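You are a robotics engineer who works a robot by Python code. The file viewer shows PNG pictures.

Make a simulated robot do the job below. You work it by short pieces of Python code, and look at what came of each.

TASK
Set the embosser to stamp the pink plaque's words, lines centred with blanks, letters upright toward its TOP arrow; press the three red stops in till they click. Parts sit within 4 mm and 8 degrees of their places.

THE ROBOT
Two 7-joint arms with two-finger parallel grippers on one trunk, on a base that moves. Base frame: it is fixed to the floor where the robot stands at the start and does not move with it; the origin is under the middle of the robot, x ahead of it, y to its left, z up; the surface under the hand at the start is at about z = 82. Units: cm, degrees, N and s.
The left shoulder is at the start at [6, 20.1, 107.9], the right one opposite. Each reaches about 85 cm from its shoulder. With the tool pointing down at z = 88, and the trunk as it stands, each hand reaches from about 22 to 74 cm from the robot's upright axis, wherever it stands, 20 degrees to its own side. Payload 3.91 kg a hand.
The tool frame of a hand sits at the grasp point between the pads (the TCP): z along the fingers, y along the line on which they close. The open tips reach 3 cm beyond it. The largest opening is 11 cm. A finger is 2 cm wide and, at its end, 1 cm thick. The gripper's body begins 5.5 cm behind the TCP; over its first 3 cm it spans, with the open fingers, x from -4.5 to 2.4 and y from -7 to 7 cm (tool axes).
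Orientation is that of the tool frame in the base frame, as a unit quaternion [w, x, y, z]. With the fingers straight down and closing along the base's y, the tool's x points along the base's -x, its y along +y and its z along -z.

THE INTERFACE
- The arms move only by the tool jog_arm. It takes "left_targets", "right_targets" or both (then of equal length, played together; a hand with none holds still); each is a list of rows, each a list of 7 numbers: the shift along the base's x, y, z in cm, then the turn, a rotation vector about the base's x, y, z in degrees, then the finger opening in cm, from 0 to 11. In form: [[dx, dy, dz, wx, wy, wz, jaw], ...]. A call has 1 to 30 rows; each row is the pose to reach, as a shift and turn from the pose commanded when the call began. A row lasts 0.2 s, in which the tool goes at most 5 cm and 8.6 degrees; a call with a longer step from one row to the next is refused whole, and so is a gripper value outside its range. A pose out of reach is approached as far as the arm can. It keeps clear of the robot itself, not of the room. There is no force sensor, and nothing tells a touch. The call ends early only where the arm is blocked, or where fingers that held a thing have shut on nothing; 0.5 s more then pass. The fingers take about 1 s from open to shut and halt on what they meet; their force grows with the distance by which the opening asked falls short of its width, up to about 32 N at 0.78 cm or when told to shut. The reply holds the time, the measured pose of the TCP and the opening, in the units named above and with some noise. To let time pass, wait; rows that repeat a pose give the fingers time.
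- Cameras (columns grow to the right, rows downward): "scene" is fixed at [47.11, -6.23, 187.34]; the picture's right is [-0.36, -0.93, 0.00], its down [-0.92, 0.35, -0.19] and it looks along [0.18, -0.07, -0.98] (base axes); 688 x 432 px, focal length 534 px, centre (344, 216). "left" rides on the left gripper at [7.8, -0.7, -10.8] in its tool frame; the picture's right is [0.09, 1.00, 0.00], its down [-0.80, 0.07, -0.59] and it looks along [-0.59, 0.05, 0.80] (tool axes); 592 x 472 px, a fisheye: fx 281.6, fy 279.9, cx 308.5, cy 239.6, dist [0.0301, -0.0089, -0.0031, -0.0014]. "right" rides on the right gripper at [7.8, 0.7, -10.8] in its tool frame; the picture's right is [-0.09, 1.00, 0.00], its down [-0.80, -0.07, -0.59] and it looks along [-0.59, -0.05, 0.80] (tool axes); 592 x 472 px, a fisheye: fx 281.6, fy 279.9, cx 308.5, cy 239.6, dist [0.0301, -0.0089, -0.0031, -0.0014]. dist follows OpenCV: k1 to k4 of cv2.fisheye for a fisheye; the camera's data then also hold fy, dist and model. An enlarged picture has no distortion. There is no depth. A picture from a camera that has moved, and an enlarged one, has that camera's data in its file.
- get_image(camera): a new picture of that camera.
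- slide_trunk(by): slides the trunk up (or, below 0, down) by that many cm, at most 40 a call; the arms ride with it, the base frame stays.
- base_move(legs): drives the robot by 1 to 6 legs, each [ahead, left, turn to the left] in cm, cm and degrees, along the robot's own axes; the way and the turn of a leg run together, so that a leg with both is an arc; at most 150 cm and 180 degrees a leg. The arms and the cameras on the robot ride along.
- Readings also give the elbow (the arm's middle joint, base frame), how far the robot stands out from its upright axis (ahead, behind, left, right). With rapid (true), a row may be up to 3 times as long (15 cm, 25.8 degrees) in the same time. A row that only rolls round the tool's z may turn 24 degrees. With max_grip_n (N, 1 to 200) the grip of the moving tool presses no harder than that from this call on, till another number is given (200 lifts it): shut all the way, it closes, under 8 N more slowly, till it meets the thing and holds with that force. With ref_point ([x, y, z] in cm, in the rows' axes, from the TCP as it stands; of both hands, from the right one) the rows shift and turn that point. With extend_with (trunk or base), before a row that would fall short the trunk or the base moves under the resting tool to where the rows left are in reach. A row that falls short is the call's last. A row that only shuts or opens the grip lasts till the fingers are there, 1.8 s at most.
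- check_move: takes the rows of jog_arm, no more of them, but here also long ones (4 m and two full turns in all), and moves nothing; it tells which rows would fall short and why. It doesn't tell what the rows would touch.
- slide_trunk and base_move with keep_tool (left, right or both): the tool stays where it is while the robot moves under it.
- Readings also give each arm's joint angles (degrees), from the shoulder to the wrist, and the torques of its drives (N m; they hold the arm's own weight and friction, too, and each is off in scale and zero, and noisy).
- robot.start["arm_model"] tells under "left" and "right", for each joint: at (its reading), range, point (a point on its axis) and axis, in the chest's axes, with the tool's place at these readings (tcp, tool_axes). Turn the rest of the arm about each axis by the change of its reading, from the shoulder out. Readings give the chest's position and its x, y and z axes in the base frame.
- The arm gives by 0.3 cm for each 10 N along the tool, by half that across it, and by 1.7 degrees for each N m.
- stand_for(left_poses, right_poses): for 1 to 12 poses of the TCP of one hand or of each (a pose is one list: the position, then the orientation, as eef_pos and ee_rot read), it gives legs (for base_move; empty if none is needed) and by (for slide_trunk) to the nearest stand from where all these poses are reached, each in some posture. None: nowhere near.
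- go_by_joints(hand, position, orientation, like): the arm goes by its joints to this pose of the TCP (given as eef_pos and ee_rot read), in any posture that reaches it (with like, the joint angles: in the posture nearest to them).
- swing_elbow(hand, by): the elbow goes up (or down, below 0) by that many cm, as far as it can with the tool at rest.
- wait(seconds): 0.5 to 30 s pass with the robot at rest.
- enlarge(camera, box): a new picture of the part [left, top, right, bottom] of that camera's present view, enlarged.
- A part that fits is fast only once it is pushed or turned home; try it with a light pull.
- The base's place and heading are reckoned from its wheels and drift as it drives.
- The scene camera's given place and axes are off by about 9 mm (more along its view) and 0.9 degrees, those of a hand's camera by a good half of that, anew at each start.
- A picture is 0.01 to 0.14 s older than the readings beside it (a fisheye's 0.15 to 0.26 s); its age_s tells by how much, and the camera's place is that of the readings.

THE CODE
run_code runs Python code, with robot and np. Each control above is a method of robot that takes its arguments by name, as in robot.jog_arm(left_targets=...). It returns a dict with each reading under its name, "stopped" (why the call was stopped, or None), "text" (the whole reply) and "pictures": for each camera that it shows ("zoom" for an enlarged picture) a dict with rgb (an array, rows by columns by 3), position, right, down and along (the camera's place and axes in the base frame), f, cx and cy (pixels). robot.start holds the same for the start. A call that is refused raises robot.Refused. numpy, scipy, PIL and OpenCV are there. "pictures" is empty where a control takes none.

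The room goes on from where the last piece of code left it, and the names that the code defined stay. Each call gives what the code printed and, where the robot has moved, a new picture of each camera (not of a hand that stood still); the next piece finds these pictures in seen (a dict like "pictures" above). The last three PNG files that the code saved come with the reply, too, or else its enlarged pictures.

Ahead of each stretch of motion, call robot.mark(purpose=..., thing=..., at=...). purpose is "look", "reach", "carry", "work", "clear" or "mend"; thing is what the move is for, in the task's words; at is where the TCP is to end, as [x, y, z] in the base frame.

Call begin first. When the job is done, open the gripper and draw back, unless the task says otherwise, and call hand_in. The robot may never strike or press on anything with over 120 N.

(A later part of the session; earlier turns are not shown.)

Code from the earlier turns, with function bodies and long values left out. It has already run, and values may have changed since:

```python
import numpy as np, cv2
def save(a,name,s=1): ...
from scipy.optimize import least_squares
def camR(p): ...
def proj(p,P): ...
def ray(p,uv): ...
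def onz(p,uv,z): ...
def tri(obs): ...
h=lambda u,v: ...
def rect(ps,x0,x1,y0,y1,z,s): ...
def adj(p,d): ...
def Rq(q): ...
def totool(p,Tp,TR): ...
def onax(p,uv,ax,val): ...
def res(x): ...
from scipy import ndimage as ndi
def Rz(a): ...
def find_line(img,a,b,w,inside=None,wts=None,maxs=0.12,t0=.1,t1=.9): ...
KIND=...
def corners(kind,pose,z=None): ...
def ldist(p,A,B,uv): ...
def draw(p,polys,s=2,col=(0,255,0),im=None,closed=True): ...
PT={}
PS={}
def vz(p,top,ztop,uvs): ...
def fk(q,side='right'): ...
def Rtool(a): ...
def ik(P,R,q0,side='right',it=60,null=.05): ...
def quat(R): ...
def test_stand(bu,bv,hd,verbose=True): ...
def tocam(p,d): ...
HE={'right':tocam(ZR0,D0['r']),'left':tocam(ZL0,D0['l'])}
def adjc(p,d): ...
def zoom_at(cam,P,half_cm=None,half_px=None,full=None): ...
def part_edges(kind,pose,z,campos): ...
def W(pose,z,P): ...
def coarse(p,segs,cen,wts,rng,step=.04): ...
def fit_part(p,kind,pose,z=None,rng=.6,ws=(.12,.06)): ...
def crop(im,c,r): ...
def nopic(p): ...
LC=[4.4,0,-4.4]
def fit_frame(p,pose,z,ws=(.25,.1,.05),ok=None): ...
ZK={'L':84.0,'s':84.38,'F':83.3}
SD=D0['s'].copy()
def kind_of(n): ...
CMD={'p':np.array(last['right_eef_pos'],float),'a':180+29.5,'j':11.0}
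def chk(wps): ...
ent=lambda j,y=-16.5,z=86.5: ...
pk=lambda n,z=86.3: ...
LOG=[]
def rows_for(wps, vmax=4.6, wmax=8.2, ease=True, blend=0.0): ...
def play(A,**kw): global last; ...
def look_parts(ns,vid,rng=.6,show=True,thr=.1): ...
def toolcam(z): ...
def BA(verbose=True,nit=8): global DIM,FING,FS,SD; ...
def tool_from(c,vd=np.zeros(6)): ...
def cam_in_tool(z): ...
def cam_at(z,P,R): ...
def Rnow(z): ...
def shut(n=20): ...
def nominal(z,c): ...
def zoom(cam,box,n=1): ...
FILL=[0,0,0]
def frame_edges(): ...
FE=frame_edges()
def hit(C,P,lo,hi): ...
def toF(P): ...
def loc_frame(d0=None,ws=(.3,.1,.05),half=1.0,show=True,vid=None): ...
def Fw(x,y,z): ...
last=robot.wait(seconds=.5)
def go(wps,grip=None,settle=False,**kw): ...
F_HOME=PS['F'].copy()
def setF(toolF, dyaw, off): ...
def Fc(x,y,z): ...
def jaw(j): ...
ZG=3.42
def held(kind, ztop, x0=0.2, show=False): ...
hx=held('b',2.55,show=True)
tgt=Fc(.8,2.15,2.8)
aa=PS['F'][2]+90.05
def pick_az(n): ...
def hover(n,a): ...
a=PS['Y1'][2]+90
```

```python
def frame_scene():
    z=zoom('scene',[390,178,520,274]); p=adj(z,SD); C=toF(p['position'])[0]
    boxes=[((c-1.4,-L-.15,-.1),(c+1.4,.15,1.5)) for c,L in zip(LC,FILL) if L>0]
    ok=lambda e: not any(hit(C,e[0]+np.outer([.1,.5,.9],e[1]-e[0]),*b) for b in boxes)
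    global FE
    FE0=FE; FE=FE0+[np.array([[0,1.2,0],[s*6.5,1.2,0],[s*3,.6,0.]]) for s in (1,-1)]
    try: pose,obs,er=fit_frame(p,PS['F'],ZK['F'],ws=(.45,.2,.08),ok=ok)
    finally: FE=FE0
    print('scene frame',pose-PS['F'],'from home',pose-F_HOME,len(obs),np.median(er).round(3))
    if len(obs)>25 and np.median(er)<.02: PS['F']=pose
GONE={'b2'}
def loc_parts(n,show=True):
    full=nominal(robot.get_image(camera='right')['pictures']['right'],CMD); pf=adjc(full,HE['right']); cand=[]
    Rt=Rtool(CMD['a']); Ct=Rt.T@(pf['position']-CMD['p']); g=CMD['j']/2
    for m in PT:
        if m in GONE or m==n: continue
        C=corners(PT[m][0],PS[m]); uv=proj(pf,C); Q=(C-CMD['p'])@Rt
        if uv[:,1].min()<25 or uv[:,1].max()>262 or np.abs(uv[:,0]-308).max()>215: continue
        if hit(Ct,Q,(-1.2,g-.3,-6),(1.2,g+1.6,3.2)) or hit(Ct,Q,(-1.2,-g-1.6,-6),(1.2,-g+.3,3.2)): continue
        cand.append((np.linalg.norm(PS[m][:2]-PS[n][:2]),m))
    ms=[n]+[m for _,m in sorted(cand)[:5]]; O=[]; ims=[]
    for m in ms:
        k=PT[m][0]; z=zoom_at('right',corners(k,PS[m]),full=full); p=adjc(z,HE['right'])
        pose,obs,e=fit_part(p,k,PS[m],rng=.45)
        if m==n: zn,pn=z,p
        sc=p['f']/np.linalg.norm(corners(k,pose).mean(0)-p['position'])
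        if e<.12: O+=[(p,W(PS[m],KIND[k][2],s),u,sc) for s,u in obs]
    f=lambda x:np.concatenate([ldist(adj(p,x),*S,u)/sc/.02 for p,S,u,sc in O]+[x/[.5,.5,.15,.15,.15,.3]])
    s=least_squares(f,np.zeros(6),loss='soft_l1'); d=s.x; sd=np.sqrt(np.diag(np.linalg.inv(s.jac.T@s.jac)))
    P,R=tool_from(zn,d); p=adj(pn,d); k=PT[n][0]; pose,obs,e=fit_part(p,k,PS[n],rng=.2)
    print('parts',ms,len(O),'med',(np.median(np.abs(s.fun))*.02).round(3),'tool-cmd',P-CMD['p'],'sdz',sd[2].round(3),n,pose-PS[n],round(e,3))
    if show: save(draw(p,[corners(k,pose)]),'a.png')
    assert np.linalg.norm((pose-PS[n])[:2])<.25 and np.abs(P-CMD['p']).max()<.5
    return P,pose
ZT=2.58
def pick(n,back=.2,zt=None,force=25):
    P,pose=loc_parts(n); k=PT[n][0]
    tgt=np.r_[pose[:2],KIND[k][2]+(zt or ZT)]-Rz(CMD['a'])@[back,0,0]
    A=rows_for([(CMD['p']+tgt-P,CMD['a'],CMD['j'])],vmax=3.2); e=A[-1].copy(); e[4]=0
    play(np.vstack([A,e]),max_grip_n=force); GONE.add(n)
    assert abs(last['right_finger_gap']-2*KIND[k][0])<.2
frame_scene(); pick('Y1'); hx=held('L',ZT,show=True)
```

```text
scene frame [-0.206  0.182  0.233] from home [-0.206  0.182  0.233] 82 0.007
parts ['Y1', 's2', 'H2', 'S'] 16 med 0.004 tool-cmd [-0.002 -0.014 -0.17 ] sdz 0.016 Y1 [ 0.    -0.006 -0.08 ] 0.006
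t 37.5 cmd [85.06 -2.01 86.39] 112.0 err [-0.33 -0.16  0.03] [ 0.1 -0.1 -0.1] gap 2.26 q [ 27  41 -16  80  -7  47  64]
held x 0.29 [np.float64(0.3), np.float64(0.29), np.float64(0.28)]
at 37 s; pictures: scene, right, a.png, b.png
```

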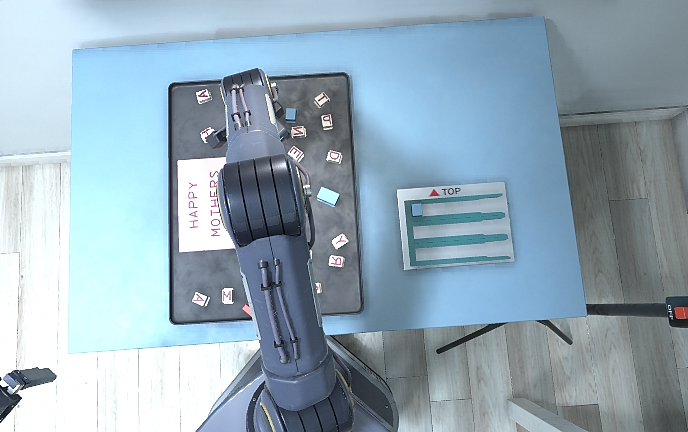

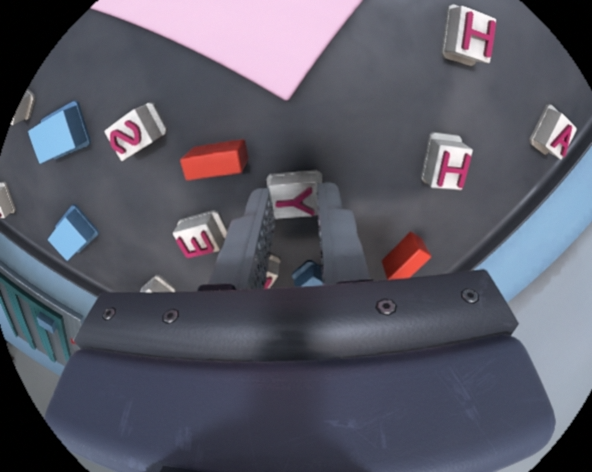

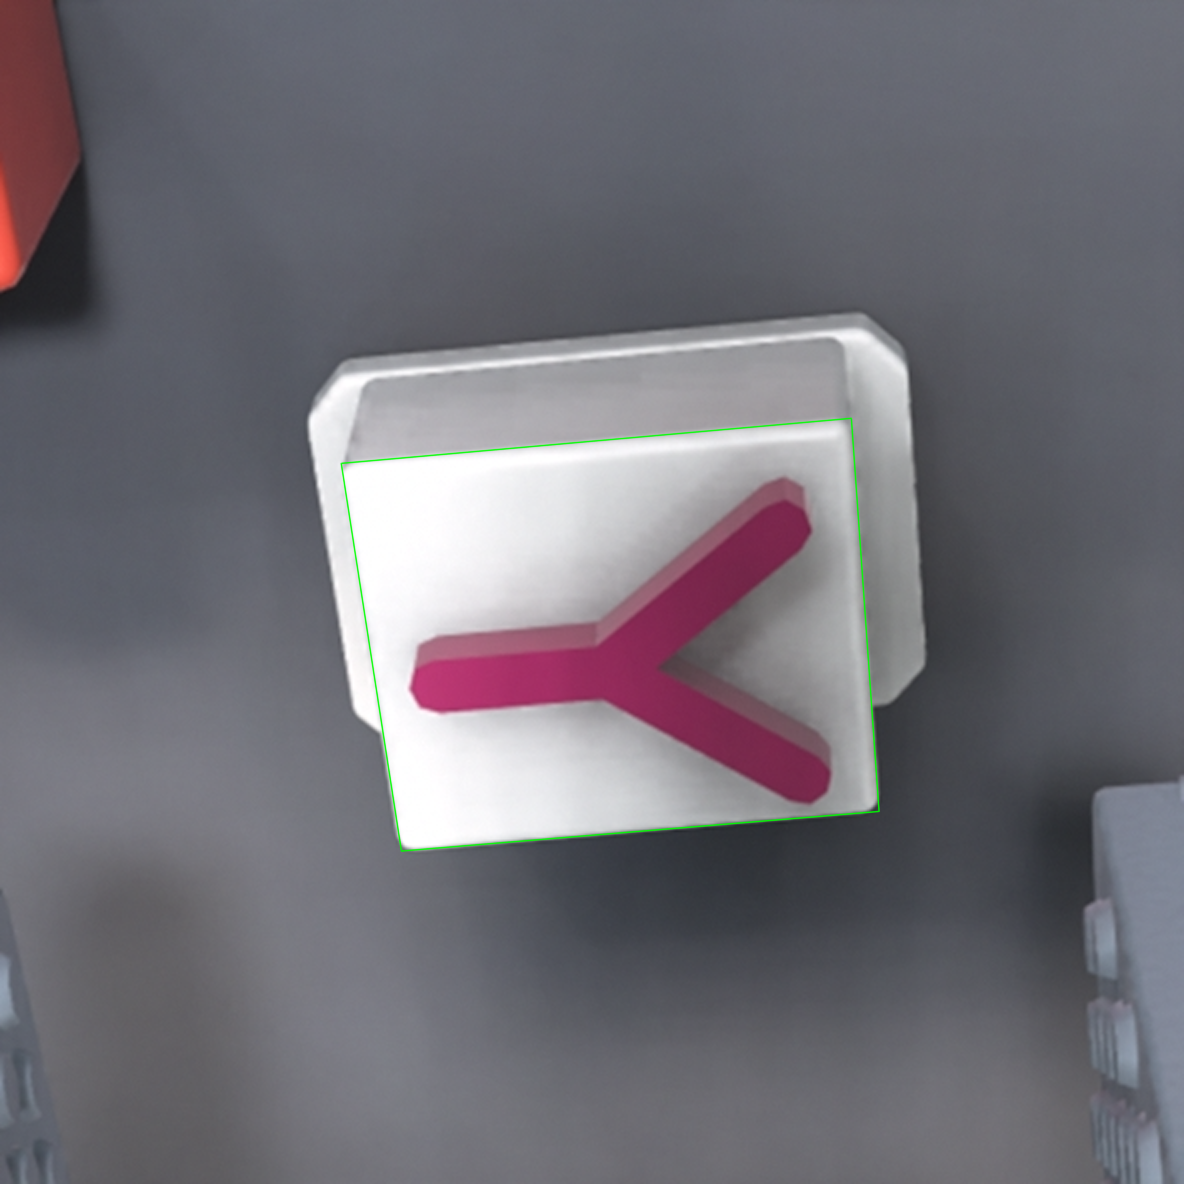

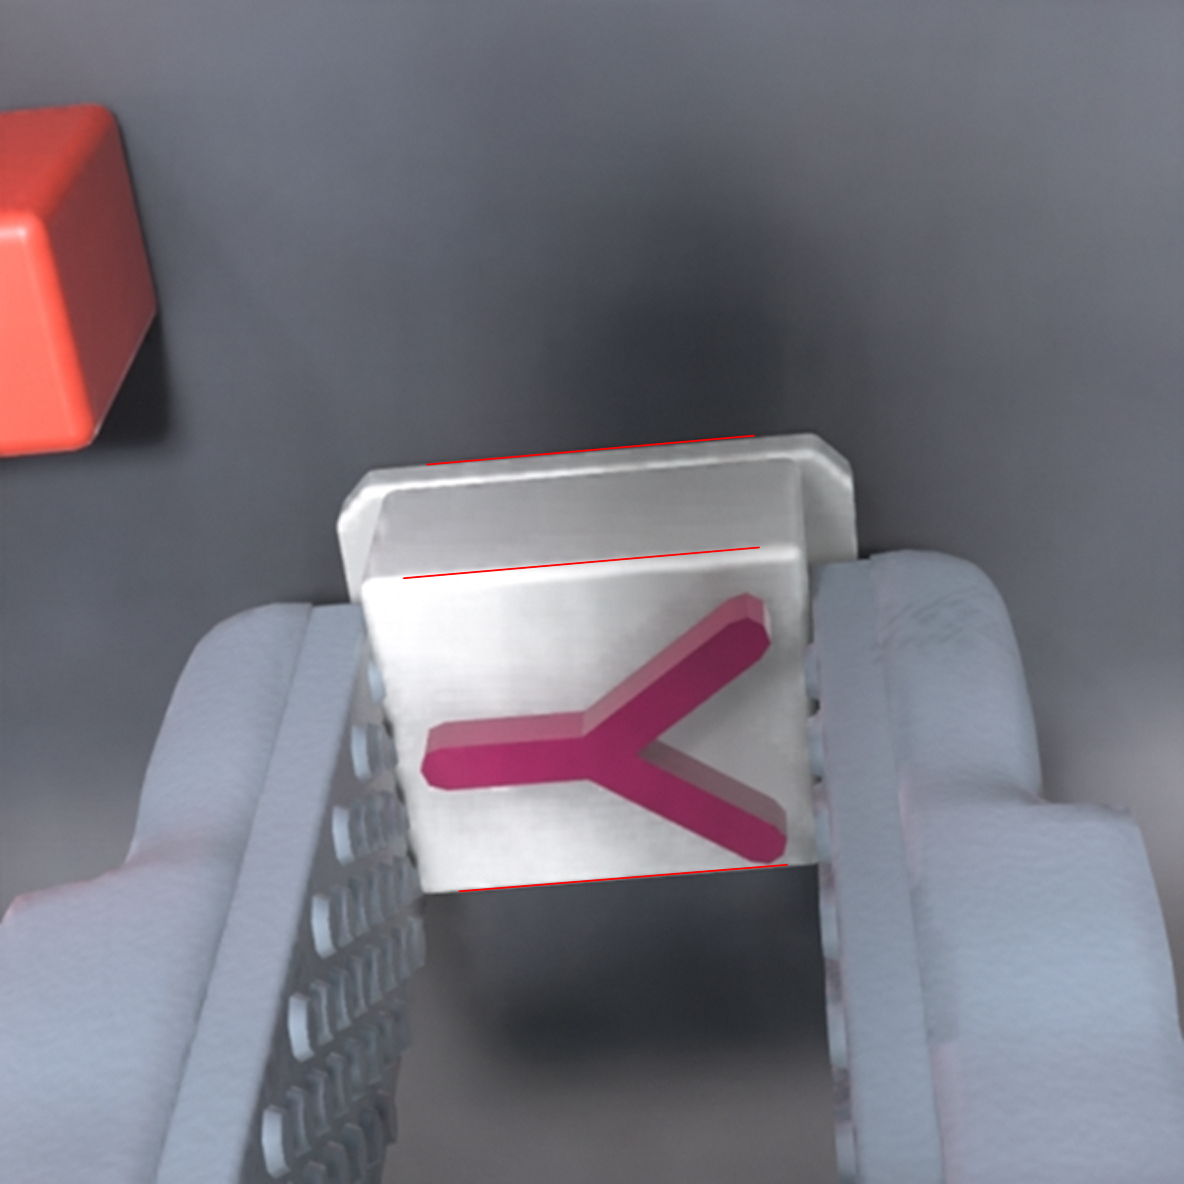

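```python
def loc_tool(n,with_n):
    full=nominal(robot.get_image(camera='right')['pictures']['right'],CMD); pf=adjc(full,HE['right']); cand=[]
    Rt=Rtool(CMD['a']); Ct=Rt.T@(pf['position']-CMD['p']); g=last['right_finger_gap']/2
    for m in PT:
        if m in GONE or m==n: continue
        C=corners(PT[m][0],PS[m]); uv=proj(pf,C); Q=(C-CMD['p'])@Rt
        if uv[:,1].min()<12 or uv[:,1].max()>262 or np.abs(uv[:,0]-308).max()>235: continue
        if hit(Ct,Q,(-1.1,g-.1,-6),(1.1,g+1.45,3.1)) or hit(Ct,Q,(-1.1,-g-1.45,-6),(1.1,-g+.1,3.1)): continue
        if not with_n and hit(Ct,Q,(-2.2,-g,2),(2.4,g,4.1)): continue
        cand.append((np.linalg.norm(PS[m][:2]-PS[n][:2]),m))
    ms=([n] if with_n else [])+[m for _,m in sorted(cand)[:5]]; O=[]; pn=None
    for m in ms:
        k=PT[m][0]; z=zoom_at('right',corners(k,PS[m]),full=full); p=adjc(z,HE['right'])
        pose,obs,e=fit_part(p,k,PS[m],rng=.45)
        if m==n: pn=p
        sc=p['f']/((corners(k,pose).mean(0)-p['position'])@p['along'])
        if e<.12: O+=[(p,W(PS[m],KIND[k][2],s),u,sc) for s,u in obs]
    f=lambda x:np.concatenate([ldist(adj(p,x),*S,u)/sc/.02 for p,S,u,sc in O]+[x/[.5,.5,.12,.15,.15,.3]])
    s=least_squares(f,np.zeros(6),loss='soft_l1'); d=s.x; sd=np.sqrt(np.diag(np.linalg.inv(s.jac.T@s.jac)))
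    P,R=tool_from(full,d)
    print('parts',ms,len(O),'med',(np.median(np.abs(s.fun))*.02).round(3),'tool-cmd',P-CMD['p'],'sdz',sd[2].round(3))
    return P,(adj(pn,d) if pn else None),sd[2]
def flange_depth(kind,zt,hx):
    z=zoom('right',[250,135,345,230]); t=cam_in_tool(z); b=KIND[kind][1]; ys=[]
    for s in (1,-1):
        S=np.array([[hx+b-.28,s*1.5,zt+1.23],[hx+b-.72,s*1.5,zt+1.23]]); a_,b_=proj(t,S)
        r=find_line(t['rgb'],a_,b_,8,maxs=.02); ys.append(onax(t,r[0].mean(0),2,zt+1.23)[0,1])
    w=ys[0]-ys[1]; d=zt+1.23-t['position'][2]; z=zt+d*(3.0/w-1); print('flange',np.round(ys,3),'zt',round(z,3)); return z
P,_,sd=loc_tool('Y1',False); print(P[2]-ZK['L']); flange_depth('L',ZT,hx)
```

```text
parts ['s2', 'E', 'H2', 'S'] 16 med 0.004 tool-cmd [-0.084 -0.133 -0.167] sdz 0.017
2.5837594137040725
flange [ 1.495 -1.494] zt 2.631
at 37 s; pictures: 217_zoom.png, 218_zoom.png, 219_zoom.png
```

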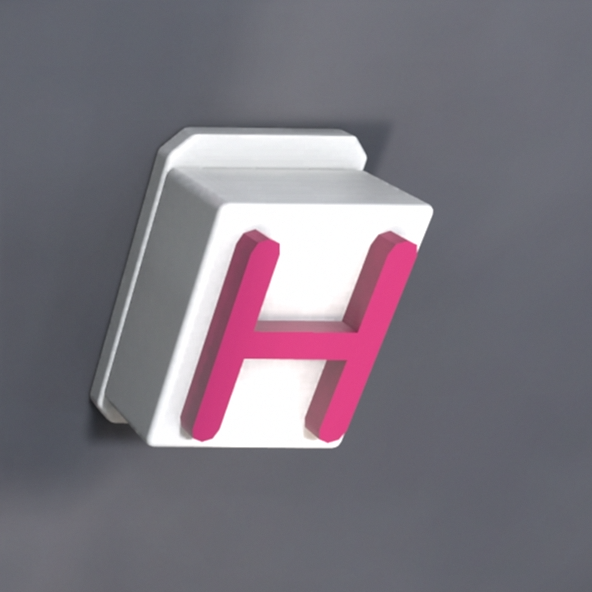

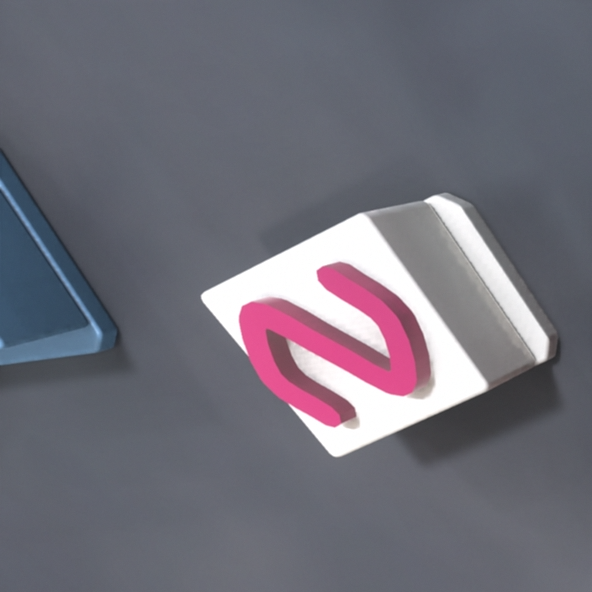

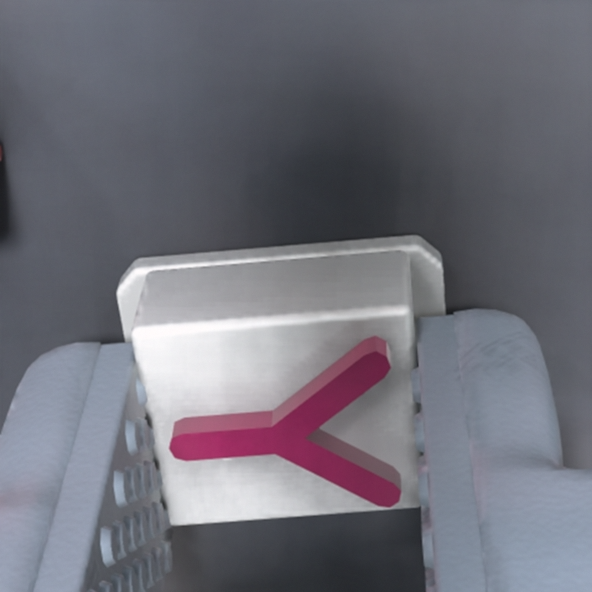

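```python
HELD={}
def after_pick(n):
    k=PT[n][0]; P,_,sd=loc_tool(n,False); z1=P[2]-KIND[k][2]; hx=held(k,ZT)
    try: z2=flange_depth(k,ZT,hx)-.03
    except Exception as ex: z2=ZT
    w=np.array([1/max(sd,.025)**2*(abs(z1-ZT)<.25),1/.06**2*(abs(z2-ZT)<.25),1/.06**2]); zt=w@[z1,z2,ZT]/w.sum()
    hx=held(k,zt,show=True); HELD.update(n=n,k=k,zt=zt,hx=hx,half=2.0 if k=='B' else 1.0); print('zt',round(z1,2),round(z2,2),round(zt,2))
    assert 2.45<zt<2.78
def pick(n,back=.2,force=25):
    k=PT[n][0]; P,p,sd=loc_tool(n,True); pose,obs,e=fit_part(p,k,PS[n],rng=.2); print(n,pose-PS[n],round(e,3))
    assert np.linalg.norm((pose-PS[n])[:2])<.25 and np.abs(P-CMD['p']).max()<.5
    tgt=np.r_[pose[:2],KIND[k][2]+ZT]-Rz(CMD['a'])@[back,0,0]
    A=rows_for([(CMD['p']+tgt-P,CMD['a'],CMD['j'])],vmax=3.2); e=A[-1].copy(); e[4]=0
    play(np.vstack([A,e]),max_grip_n=force); GONE.add(n)
    assert abs(last['right_finger_gap']-2*KIND[k][0])<.25
    after_pick(n)
OFF=np.array([.09,-.12,.12])
def Fc(x,y,z): return Fw(*(np.array([x,y,z])-OFF+[0,0,.09*np.clip((y+16)/16,0,1)]))
NAME=lambda n:{'L':'letter '+n[0],'b':'small blank','B':'wide blank','s':'red stop'}[PT[n][0]]
LN=['top line','middle line','bottom line']
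def carry(j,turns=0,via=None):
    H=HELD; zg=H['zt']+.9; y0=-18.35-H['half']-H['hx']; a=PS['F'][2]+90.05+360*turns; H.update(j=j,a=a)
    robot.mark(purpose='carry',thing=NAME(H['n'])+' into the '+LN[j],at=[float(v) for v in Fc(LC[j],-FILL[j]-H['half']-H['hx'],zg)])
    da=a-CMD['a']; up=CMD['p']+[0,0,4.0]; end=Fc(LC[j],y0,7.1)
    w=[(up,CMD['a']+np.clip(da*.08,-4,4),0)]+([(np.r_[via,end[2]],CMD['a']+da/2,0)] if via is not None else [])+[(end,a-np.clip(da*.03,-2,2),0),(Fc(LC[j],y0,zg+.3),a,0)]
    go(w,blend=1.8,settle=True)
def enter():
    global OFF
    H=HELD; j=H['j']; zg=H['zt']+.9
    P,rv,pp=loc_frame(d0=Rz(PS['F'][2])@OFF,half=H['half'],show=False); o=(P-CMD['p'])@Rz(PS['F'][2])
    hx=held(H['k'],H['zt'],x0=H['hx'],show=True)
    assert abs(hx-H['hx'])<.08 and np.abs(o-OFF).max()<.25 and abs(rv[2])<1
    OFF=OFF+(o-OFF)*[.6,.3,.6]
    go([(Fc(LC[j],-16.6-H['half'],zg-.08),H['a'],0),(Fc(LC[j],-12.9-H['half']-hx,zg-.08),H['a'],0)],vmax=1.8,settle=True)
    P,rv,pp=loc_frame(d0=Rz(PS['F'][2])@OFF,half=H['half'],ws=(.5,.25,.1,.05)); o=(P-CMD['p'])@Rz(PS['F'][2]); print('torques',last['right_joint torques'])
    hx=held(H['k'],toF(P)[0,2]-.9,x0=H['hx']); H['hx']=hx
    return o
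after_pick('Y1'); carry(0); enter()
```

```text
parts ['s2', 'E', 'H2', 'S'] 16 med 0.004 tool-cmd [-0.085 -0.133 -0.166] sdz 0.017
held x 0.29 [np.float64(0.3), np.float64(0.29), np.float64(0.28)]
flange [ 1.495 -1.494] zt 2.631
held x 0.28 [np.float64(0.29), np.float64(0.28), np.float64(0.28)]
zt 2.58 2.6 2.59
t 41.0 cmd [ 54.57 -42.15  86.86] 73.1 err [-0.44 -0.2   0.  ] [-0.2  0.3  0.2] gap 2.26 q [ 87  36 -20  76  19  51  26]
frame: n 62 med 0.004 tool in F [  4.066 -19.716   3.659] rot [-0.53  0.21  0.16] tool-cmd F [-0.244 -0.206 -0.007]
held x 0.29 [np.float64(0.29), np.float64(0.29), np.float64(0.28)]
Traceback (most recent call last):
  File "code42", line 39, in <module>
    after_pick('Y1'); carry(0); enter()
                                ~~~~~^^
  File "code42", line 33, in enter
    assert abs(hx-H['hx'])<.08 and np.abs(o-OFF).max()<.25 and abs(rv[2])<1
           ^^^^^^^^^^^^^^^^^^^^^^^^^^^^^^^^^^^^^^^^^^^^^^^^^^^^^^^^^^^^^^^^
AssertionError
at 41 s; pictures: scene, right, b.png
```

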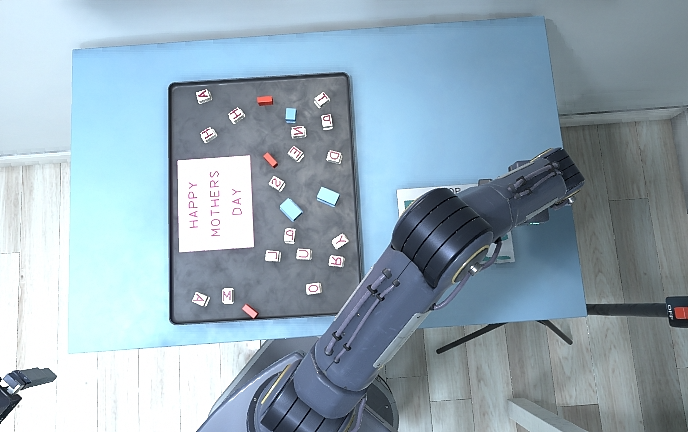

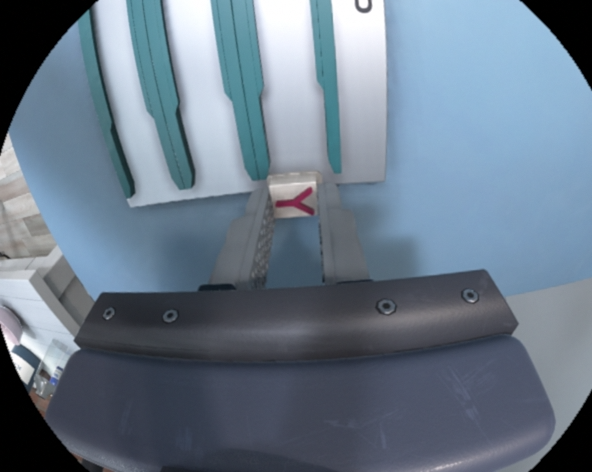

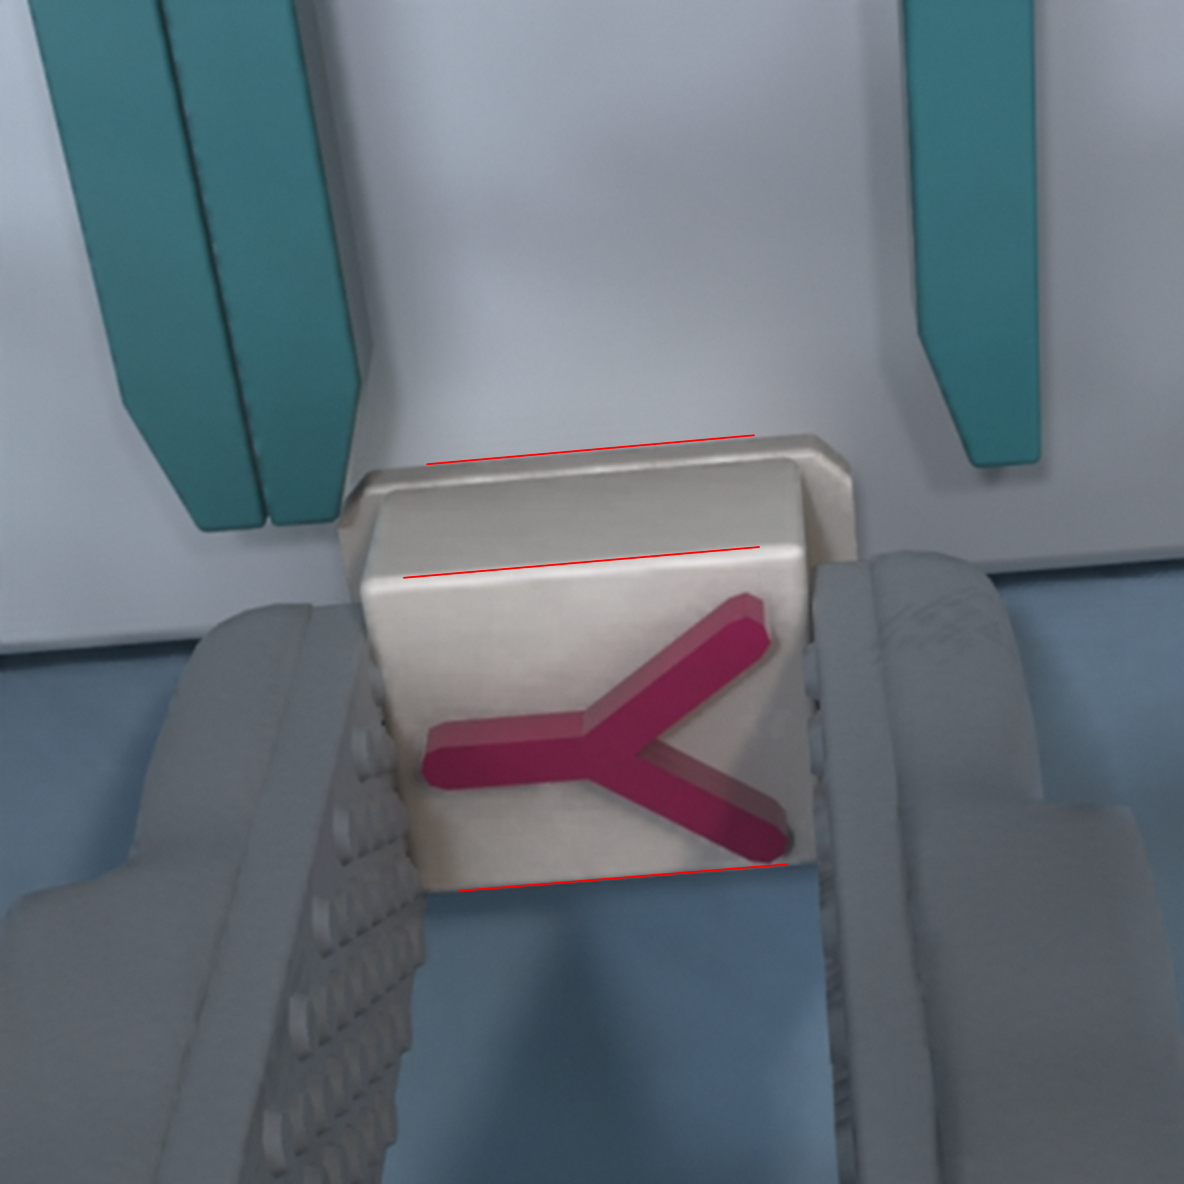

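```python
print({k:last[k] for k in ('robot x, y, heading','chest position','chest axes','right_joint torques','trunk travel left (down, up)')})
Rb=np.array([[0.8697,0.4935,-0.0007],[-0.4935,0.8697,0.0014],[0.0013,-0.0009,1.0]]).T
for c,e,er,q in LOG[3:]:
    p,R,_,_=fk(q); print(c['p'],(Rb@p+[20.67,20.3,107.81]-c['p'])@Rz(PS['F'][2]),e@Rz(PS['F'][2]))
def enter(gain=(.85,.5,.7)):
    global OFF
    H=HELD; j=H['j']; zg=H['zt']+.9
    P,rv,pp=loc_frame(d0=Rz(PS['F'][2])@OFF,half=H['half'],ws=(.5,.25,.1,.05),show=False); o=(P-CMD['p'])@Rz(PS['F'][2])
    hx=held(H['k'],H['zt'],x0=H['hx'],show=True)
    assert abs(hx-H['hx'])<.08 and np.abs(o-OFF).max()<.45 and abs(rv[2])<1
    OFF=OFF+(o-OFF)*gain
    go([(Fc(LC[j],-17.85-H['half']-hx,zg+.1),H['a'],0),(Fc(LC[j],-16.3-H['half'],zg-.08),H['a'],0),(Fc(LC[j],-12.9-H['half']-hx,zg-.08),H['a'],0)],vmax=1.8,settle=True)
    P,rv,pp=loc_frame(d0=Rz(PS['F'][2])@OFF,half=H['half'],ws=(.5,.25,.1,.05)); o=(P-CMD['p'])@Rz(PS['F'][2]); print('torques',last['right_joint torques'])
    hx=held(H['k'],toF(P)[0,2]-.9,x0=H['hx']); H['hx']=hx; H['o']=o; H['z']=toF(P)[0,2]; H['rv']=rv; H['x']=toF(P)[0,0]
    return o
enter()
```

```text
{'robot x, y, heading': [20.23, 20.2, 29.6], 'chest position': [20.48, 20.11, 107.83], 'chest axes': [[0.8698, 0.4934, -0.0007], [-0.4934, 0.8698, 0.0014], [0.0013, -0.0009, 1.0]], 'right_joint torques': [0.33, -17.61, -1.58, -4.41, 0.01, -0.04, -0.01], 'trunk travel left (down, up)': [-52.3, 6.7]}
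[ 55.55  -40.249  88.2  ] [-0.167  0.005  0.074] [-0.088 -0.226  0.19 ]
[ 55.845 -38.752  86.269] [-0.195 -0.416  0.729] [-0.091 -0.611  0.711]
[ 54.871 -41.905  87.379] [-0.149  0.029  0.157] [-0.098 -0.265  0.121]
[ 54.791 -42.29   86.224] [-0.139 -0.099  0.248] [-0.121 -0.256  0.126]
[ 55.899 -38.498  86.174] [-0.163 -0.058  0.229] [-0.107 -0.264  0.296]
[ 56.196 -37.46   86.714] [-0.155  0.031  0.138] [-0.188 -0.193  0.126]
[ 56.479 -36.397  86.124] [-0.16  -0.062  0.326] [-0.096 -0.231  0.326]
[ 56.479 -36.397  86.124] [-0.158 -0.169  0.374] [-0.056 -0.261  0.326]
[ 56.461 -36.423  86.514] [-0.238 -0.022  0.239] [-0.247 -0.292  0.206]
[ 56.461 -36.423  86.514] [-0.228 -0.188  0.279] [-0.235 -0.298  0.206]
[ 57.278 -33.567  86.414] [-0.194 -0.14   0.322] [-0.165 -0.241  0.386]
[ 60.912 -20.898  86.384] [-0.348 -0.034  0.176] [-0.322 -0.152  0.186]
[ 60.912 -20.898  86.384] [-0.243  0.04   0.223] [-0.172 -0.232  0.116]
[ 58.546 -16.041  85.894] [-0.297  0.024  0.136] [-0.236 -0.071  0.076]
[ 57.683 -20.451  85.894] [-0.177  0.068  0.093] [-0.246 -0.063 -0.034]
[84.979 -2.134 90.359] [-0.308 -0.133  0.01 ] [-0.252 -0.198 -0.089]
[85.061 -2.006 86.389] [-0.292 -0.144  0.041] [-0.269 -0.253  0.031]
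[ 54.572 -42.149  86.859] [-0.421 -0.122  0.051] [-0.364 -0.321  0.001]
frame: n 62 med 0.004 tool in F [  4.067 -19.716   3.658] rot [-0.53  0.22  0.16] tool-cmd F [-0.243 -0.206 -0.008]
held x 0.29 [np.float64(0.29), np.float64(0.29), np.float64(0.28)]
t 42.8 cmd [ 56.44 -36.99  86.58] 73.1 err [-0.37 -0.26  0.16] [0.  0.2 0. ] gap 2.26 q [ 80  31 -21  86  18  45  30]
frame: n 52 med 0.003 tool in F [  4.462 -14.262   3.524] rot [-0.02  0.25  0.02] tool-cmd F [-0.131 -0.235  0.139]
torques [-1.11, -13.61, 0.01, -2.79, 0.28, 0.27, -0.01]
held x 0.27 [np.float64(0.28), np.float64(0.29), np.float64(0.26)]
at 43 s; pictures: scene, right, b.png, a.png
```

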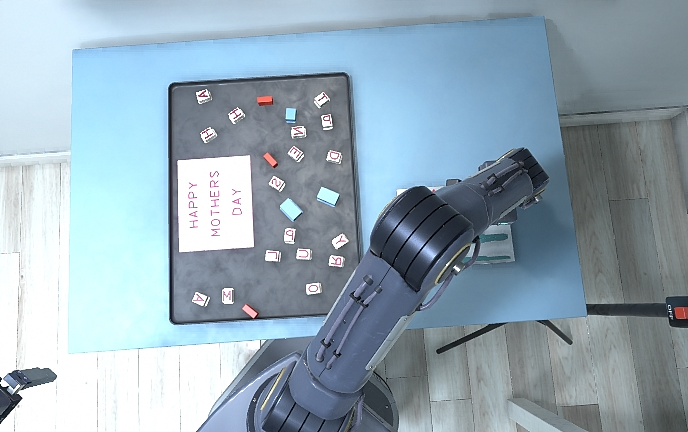

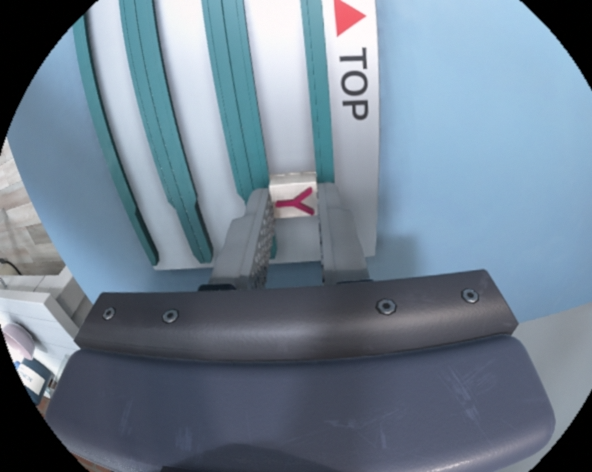

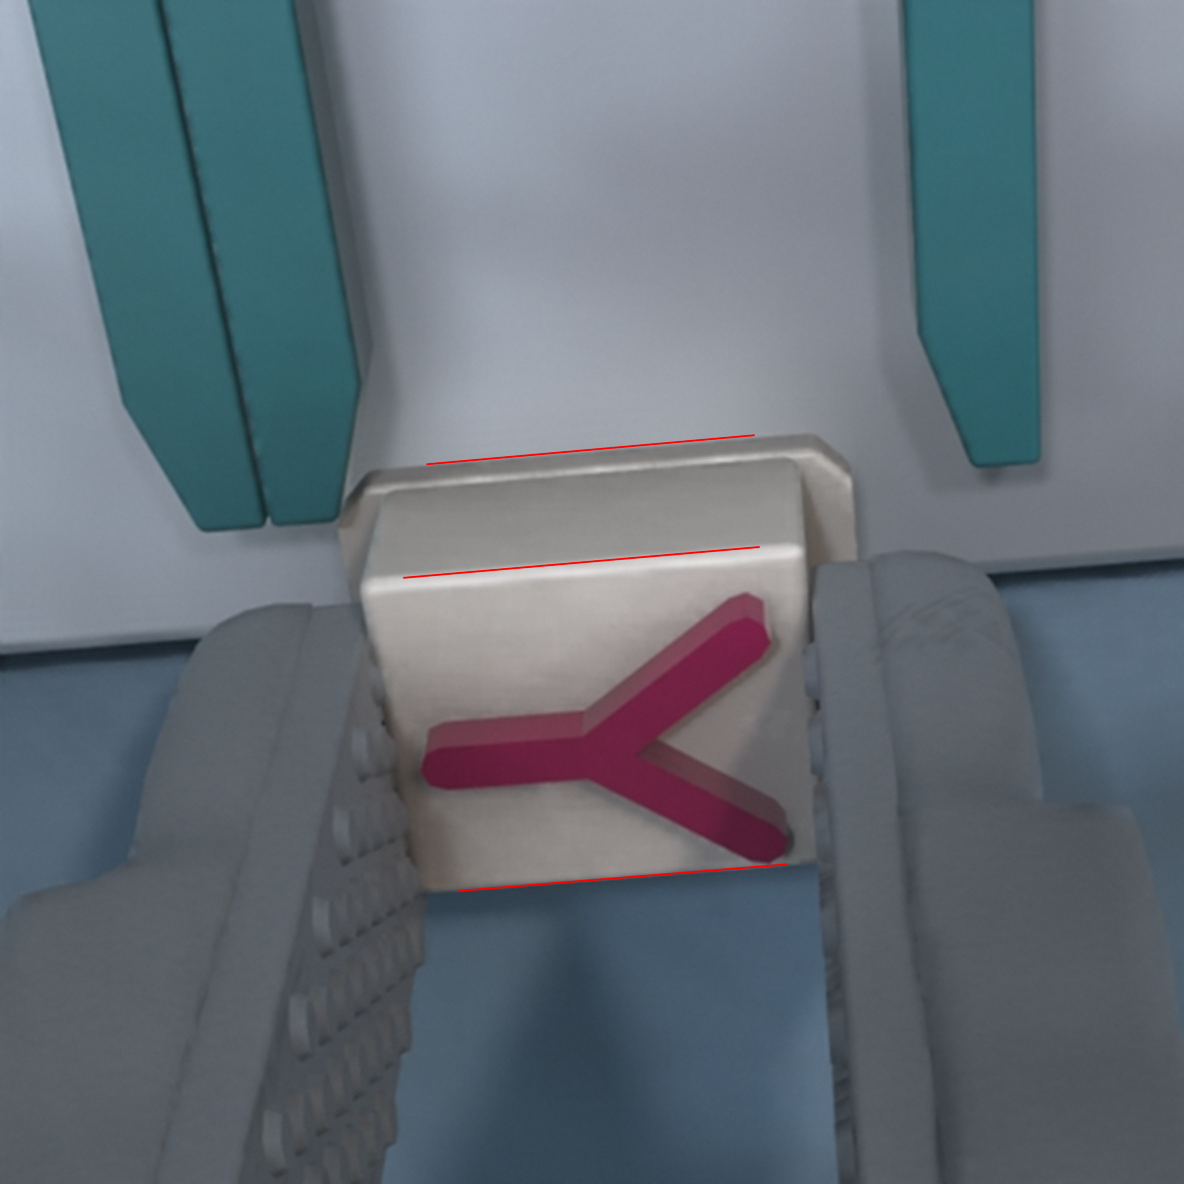

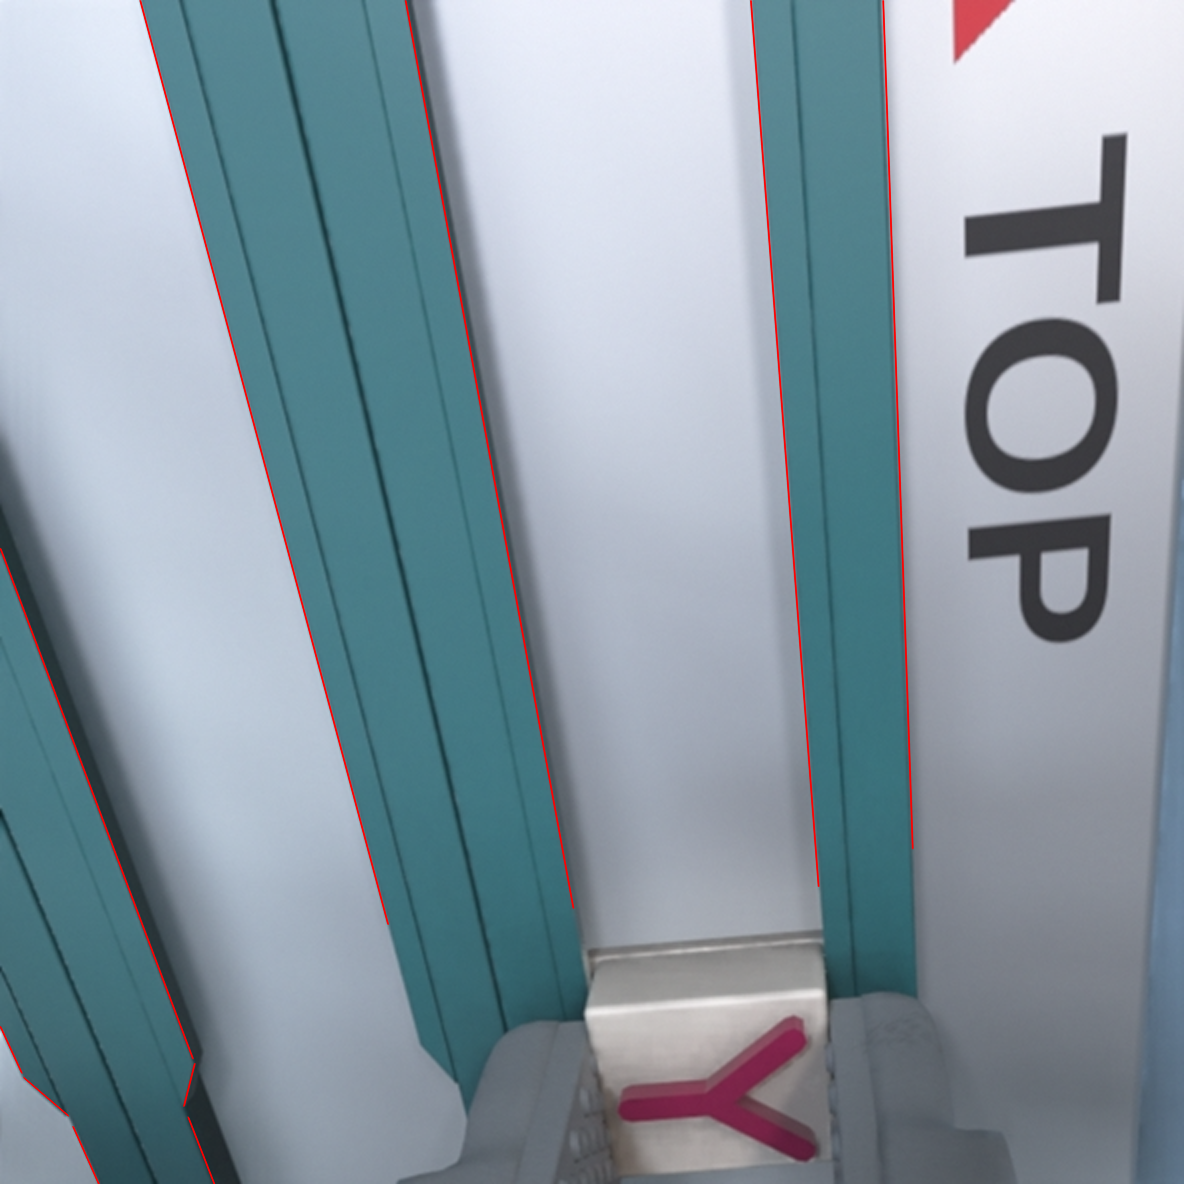

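```python
def home():
    global OFF
    H=HELD; j=H['j']; zg=H['zt']+.9; o=H['o']
    assert abs(o[1]-OFF[1])<.3 and abs(H['z']-zg)<.15, 'not in the channel as planned'
    OFF=np.array([o[0]+.5*(H['x']-LC[j]),o[1]+.03,OFF[2]]); y1=-FILL[j]-H['half']-H['hx']+.04
    y=toF(CMD['p'])[0,1]+OFF[1]; w=[(Fc(LC[j],y1,zg-.07),H['a'],0)]
    if y1-y>2: w=[(Fc(LC[j],y+1,zg-.07),H['a'],0)]+w
    A=rows_for(w,vmax=2.5); b=A[-1].copy(); b[:3]-=Rz(PS['F'][2])@[0,.2,0]; e=A[-1].copy(); e[4]=3.1
    play(np.vstack([A[:-1],b,A[-1],e])); FILL[j]+=2*H['half']
    z=zoom('right',[200,90,390,280]); save(z['rgb'],'c.png',1)
TOFF=np.array([-.04,-.07,-.15])
def hover(n,a,back=.2):
    k=PT[n][0]; return np.r_[PS[n][:2],KIND[k][2]+ZT+3.6]-Rz(a)@[back,0,0]-TOFF
def reach(n,a=None,via=None,back=.2,jw=4.0):
    a0=PS[n][2]+90; a=a0 if a is None else a0+180*round((a-a0)/180); hv=hover(n,a,back)
    robot.mark(purpose='reach',thing=NAME(n),at=[float(v) for v in hv-[0,0,3.6]])
    up=CMD['p']+[0,0,1.5]; up2=np.r_[CMD['p'][:2],hv[2]]
    w=[(up,CMD['a'],CMD['j']),(up2,CMD['a']+np.clip((a-CMD['a'])*.05,-3,3),CMD['j'])]+([(np.r_[via,hv[2]],(a+CMD['a'])/2,jw)] if via is not None else [])+[(hv,a,jw)]
    A=rows_for(w,blend=1.2); A[3:,4]=jw; A[:3,4]=CMD['j']
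    d=A[-1]-A[-2]; b=A[-1]-d*min(.1,.04/(np.linalg.norm(d[:3])+1e-6))
    play(np.vstack([A[:-1],b,A[-1]]))
def show_frame(name='a.png',s=1):
    z=zoom('scene',[390,178,520,274]); save(z['rgb'],name,s); return z
home(); reach('P1'); frame_scene(); show_frame()
```

```text
t 45.2 cmd [ 59.55 -26.43  86.65] 73.1 err [-0.16 -0.15  0.06] [ 0.1 -0.1  0.2] gap 3.1 q [ 64  23 -23 104  13  35  42]
t 47.5 cmd [ 83.98 -14.62  89.97] 77.4 err [-0.19 -0.06  0.17] [0.  0.3 0.1] gap 4.0 q [ 36  38 -24  73   3  55  78]
scene frame [0.069 0.106 0.218] from home [-0.137  0.288  0.451] 80 0.007
at 48 s; pictures: scene, right, c.png, a.png
```

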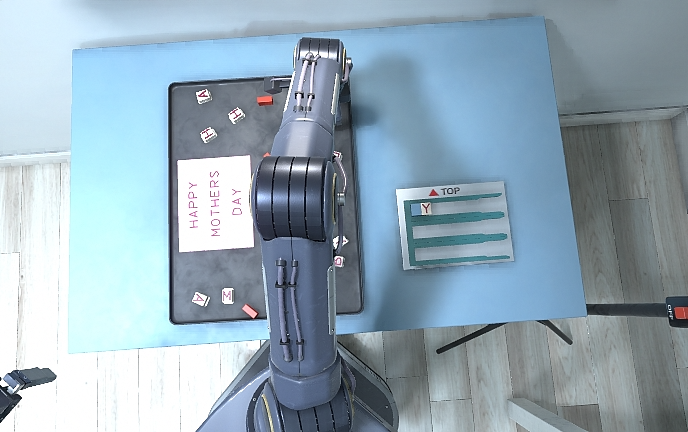

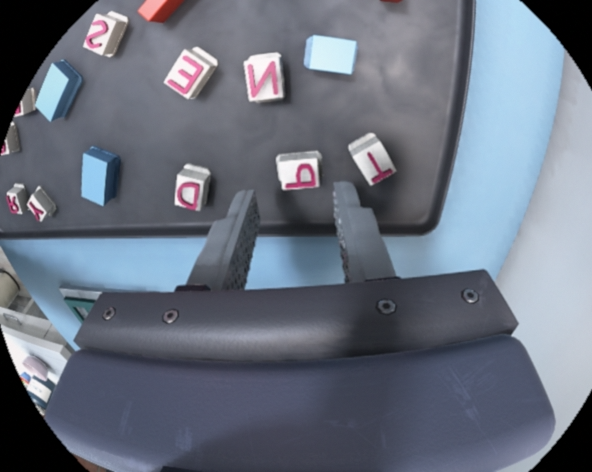

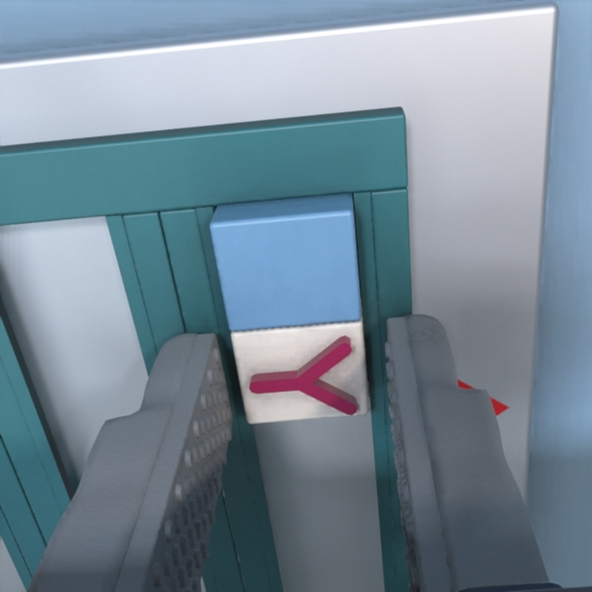

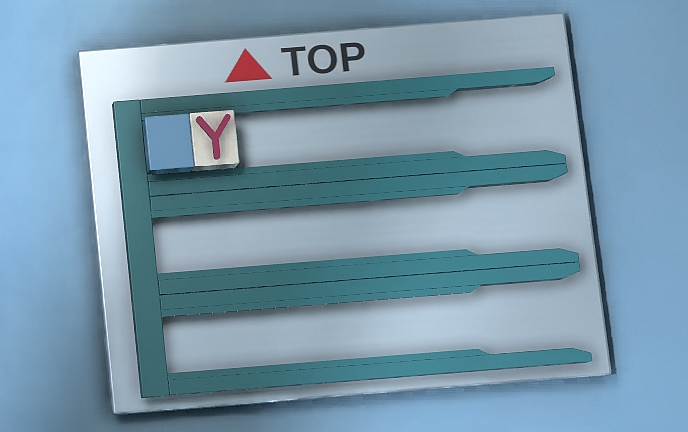

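```python
def room(n,g,a=None,back=.2):
    a=PS[n][2]+90 if a is None else a; T=np.r_[PS[n][:2],0]-Rz(a)@[back,0,0]; best=(9,None)
    for m in PT:
        if m==n or m in GONE: continue
        C=corners(PT[m][0],PS[m]); Q=np.vstack([C[i]+np.outer(np.linspace(0,1,20),C[(i+1)%4]-C[i]) for i in range(4)]); Q=(Q-T)@Rz(a)
        d=np.hypot(np.maximum(np.abs(Q[:,0])-1.05,0),np.maximum(np.abs(Q[:,1])-g/2-1.0,0)).min(); best=min(best,(round(d,2),m))
    return best
print({n:room(n,3.6 if PT[n][0]!='s' else 4.0) for n in PT if n not in GONE})
def home(push=None):
    global OFF
    H=HELD; j=H['j']; zg=H['zt']+.9; o=H['o']
    assert abs(o[1]-OFF[1])<.3 and abs(H['z']-zg)<.15, 'not in the channel as planned'
    OFF=np.array([o[0]+.5*(H['x']-LC[j]),o[1]+.03,OFF[2]]); y1=-FILL[j]-H['half']-H['hx']+(.04-.1*(12-FILL[j])/10 if push is None else push)
    y=toF(CMD['p'])[0,1]+OFF[1]; w=[(Fc(LC[j],y1,zg-.07),H['a'],0)]
    if y1-y>2: w=[(Fc(LC[j],y+1,zg-.07),H['a'],0)]+w
    A=rows_for(w,vmax=2.5); b=A[-1].copy(); b[:3]-=Rz(PS['F'][2])@[0,.2,0]; e=A[-1].copy(); e[4]=3.1
    play(np.vstack([A[:-1],b,A[-1],e])); FILL[j]+=2*H['half']
    z=zoom('right',[200,90,390,280]); save(z['rgb'],'c.png',1)
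_save=save
def save(a,name,s=1):
    if s==1 and a.shape[0]==1184: a=cv2.resize(a,(700,700),interpolation=cv2.INTER_AREA)
    _save(a,name,s)
pick('P1'); carry(0); enter()
```

```text
{'H1': (np.float64(2.99), 'H2'), 'H2': (np.float64(2.21), 's1'), 's1': (np.float64(1.88), 'b1'), 'b1': (np.float64(0.0), 'N'), 'T': (np.float64(1.59), 'P1'), 'N': (np.float64(1.29), 'b1'), 'P1': (np.float64(0.56), 'T'), 's2': (np.float64(0.79), 'S'), 'E': (np.float64(1.15), 'N'), 'D': (np.float64(3.57), 'E'), 'S': (np.float64(1.08), 'B1'), 'B1': (np.float64(1.46), 'P2'), 'B2': (np.float64(3.2), 'B1'), 'P2': (np.float64(0.27), 'B1'), 'L': (np.float64(1.92), 'P2'), 'U': (np.float64(1.06), 'P2'), 'Y2': (np.float64(0.27), 'R'), 'R': (np.float64(1.65), 'Y2'), 'O': (np.float64(2.97), 'R'), 'A2': (np.float64(1.46), 'M'), 'M': (np.float64(1.7), 's3'), 's3': (np.float64(0.9), 'M'), 'A1': (np.float64(4.92), 'H2')}
parts ['P1', 'T', 'N', 'b1', 'D', 'E'] 24 med 0.006 tool-cmd [-0.161 -0.03  -0.024] sdz 0.02
P1 [0.004 0.006 0.   ] 0.006
t 49.4 cmd [ 84.11 -14.66  86.24] 77.4 err [-0.25  0.08  0.07] [ 0.1  0.1 -0.1] gap 2.3 q [ 38  42 -23  73   4  51  77]
parts ['T', 'N', 'b1', 'D', 'E'] 20 med 0.006 tool-cmd [-0.011  0.013 -0.08 ] sdz 0.017
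held x 0.08 [np.float64(0.1), np.float64(0.06), np.float64(0.08)]
flange [ 1.488 -1.517] zt 2.559
held x 0.11 [np.float64(0.12), np.float64(0.09), np.float64(0.1)]
zt 2.52 2.53 2.53
t 52.3 cmd [ 54.97 -41.86  86.89] 73.3 err [-0.26 -0.1   0.09] [ 0.   0.2 -0.2] gap 2.3 q [ 86  36 -20  76  19  51  26]
frame: n 61 med 0.004 tool in F [  4.396 -19.428   3.949] rot [-0.34  0.16  0.05] tool-cmd F [-0.104 -0.174  0.248]
held x 0.11 [np.float64(0.11), np.float64(0.12), np.float64(0.03)]
t 53.9 cmd [ 56.54 -36.65  86.37] 73.3 err [-0.34 -0.34  0.37] [-0.3  0.2 -0.1] gap 2.3 q [ 79  31 -21  87  18  45  30]
frame: n 53 med 0.003 tool in F [  4.428 -14.156   3.421] rot [-0.25  0.17 -0.  ] tool-cmd F [-0.075 -0.335  0.242]
torques [-1.04, -13.29, -0.25, -2.3, 0.09, 0.41, 0.02]
held x 0.11 [np.float64(0.12), np.float64(0.12), np.float64(0.11)]
at 54 s; pictures: scene, right, b.png, a.png
```

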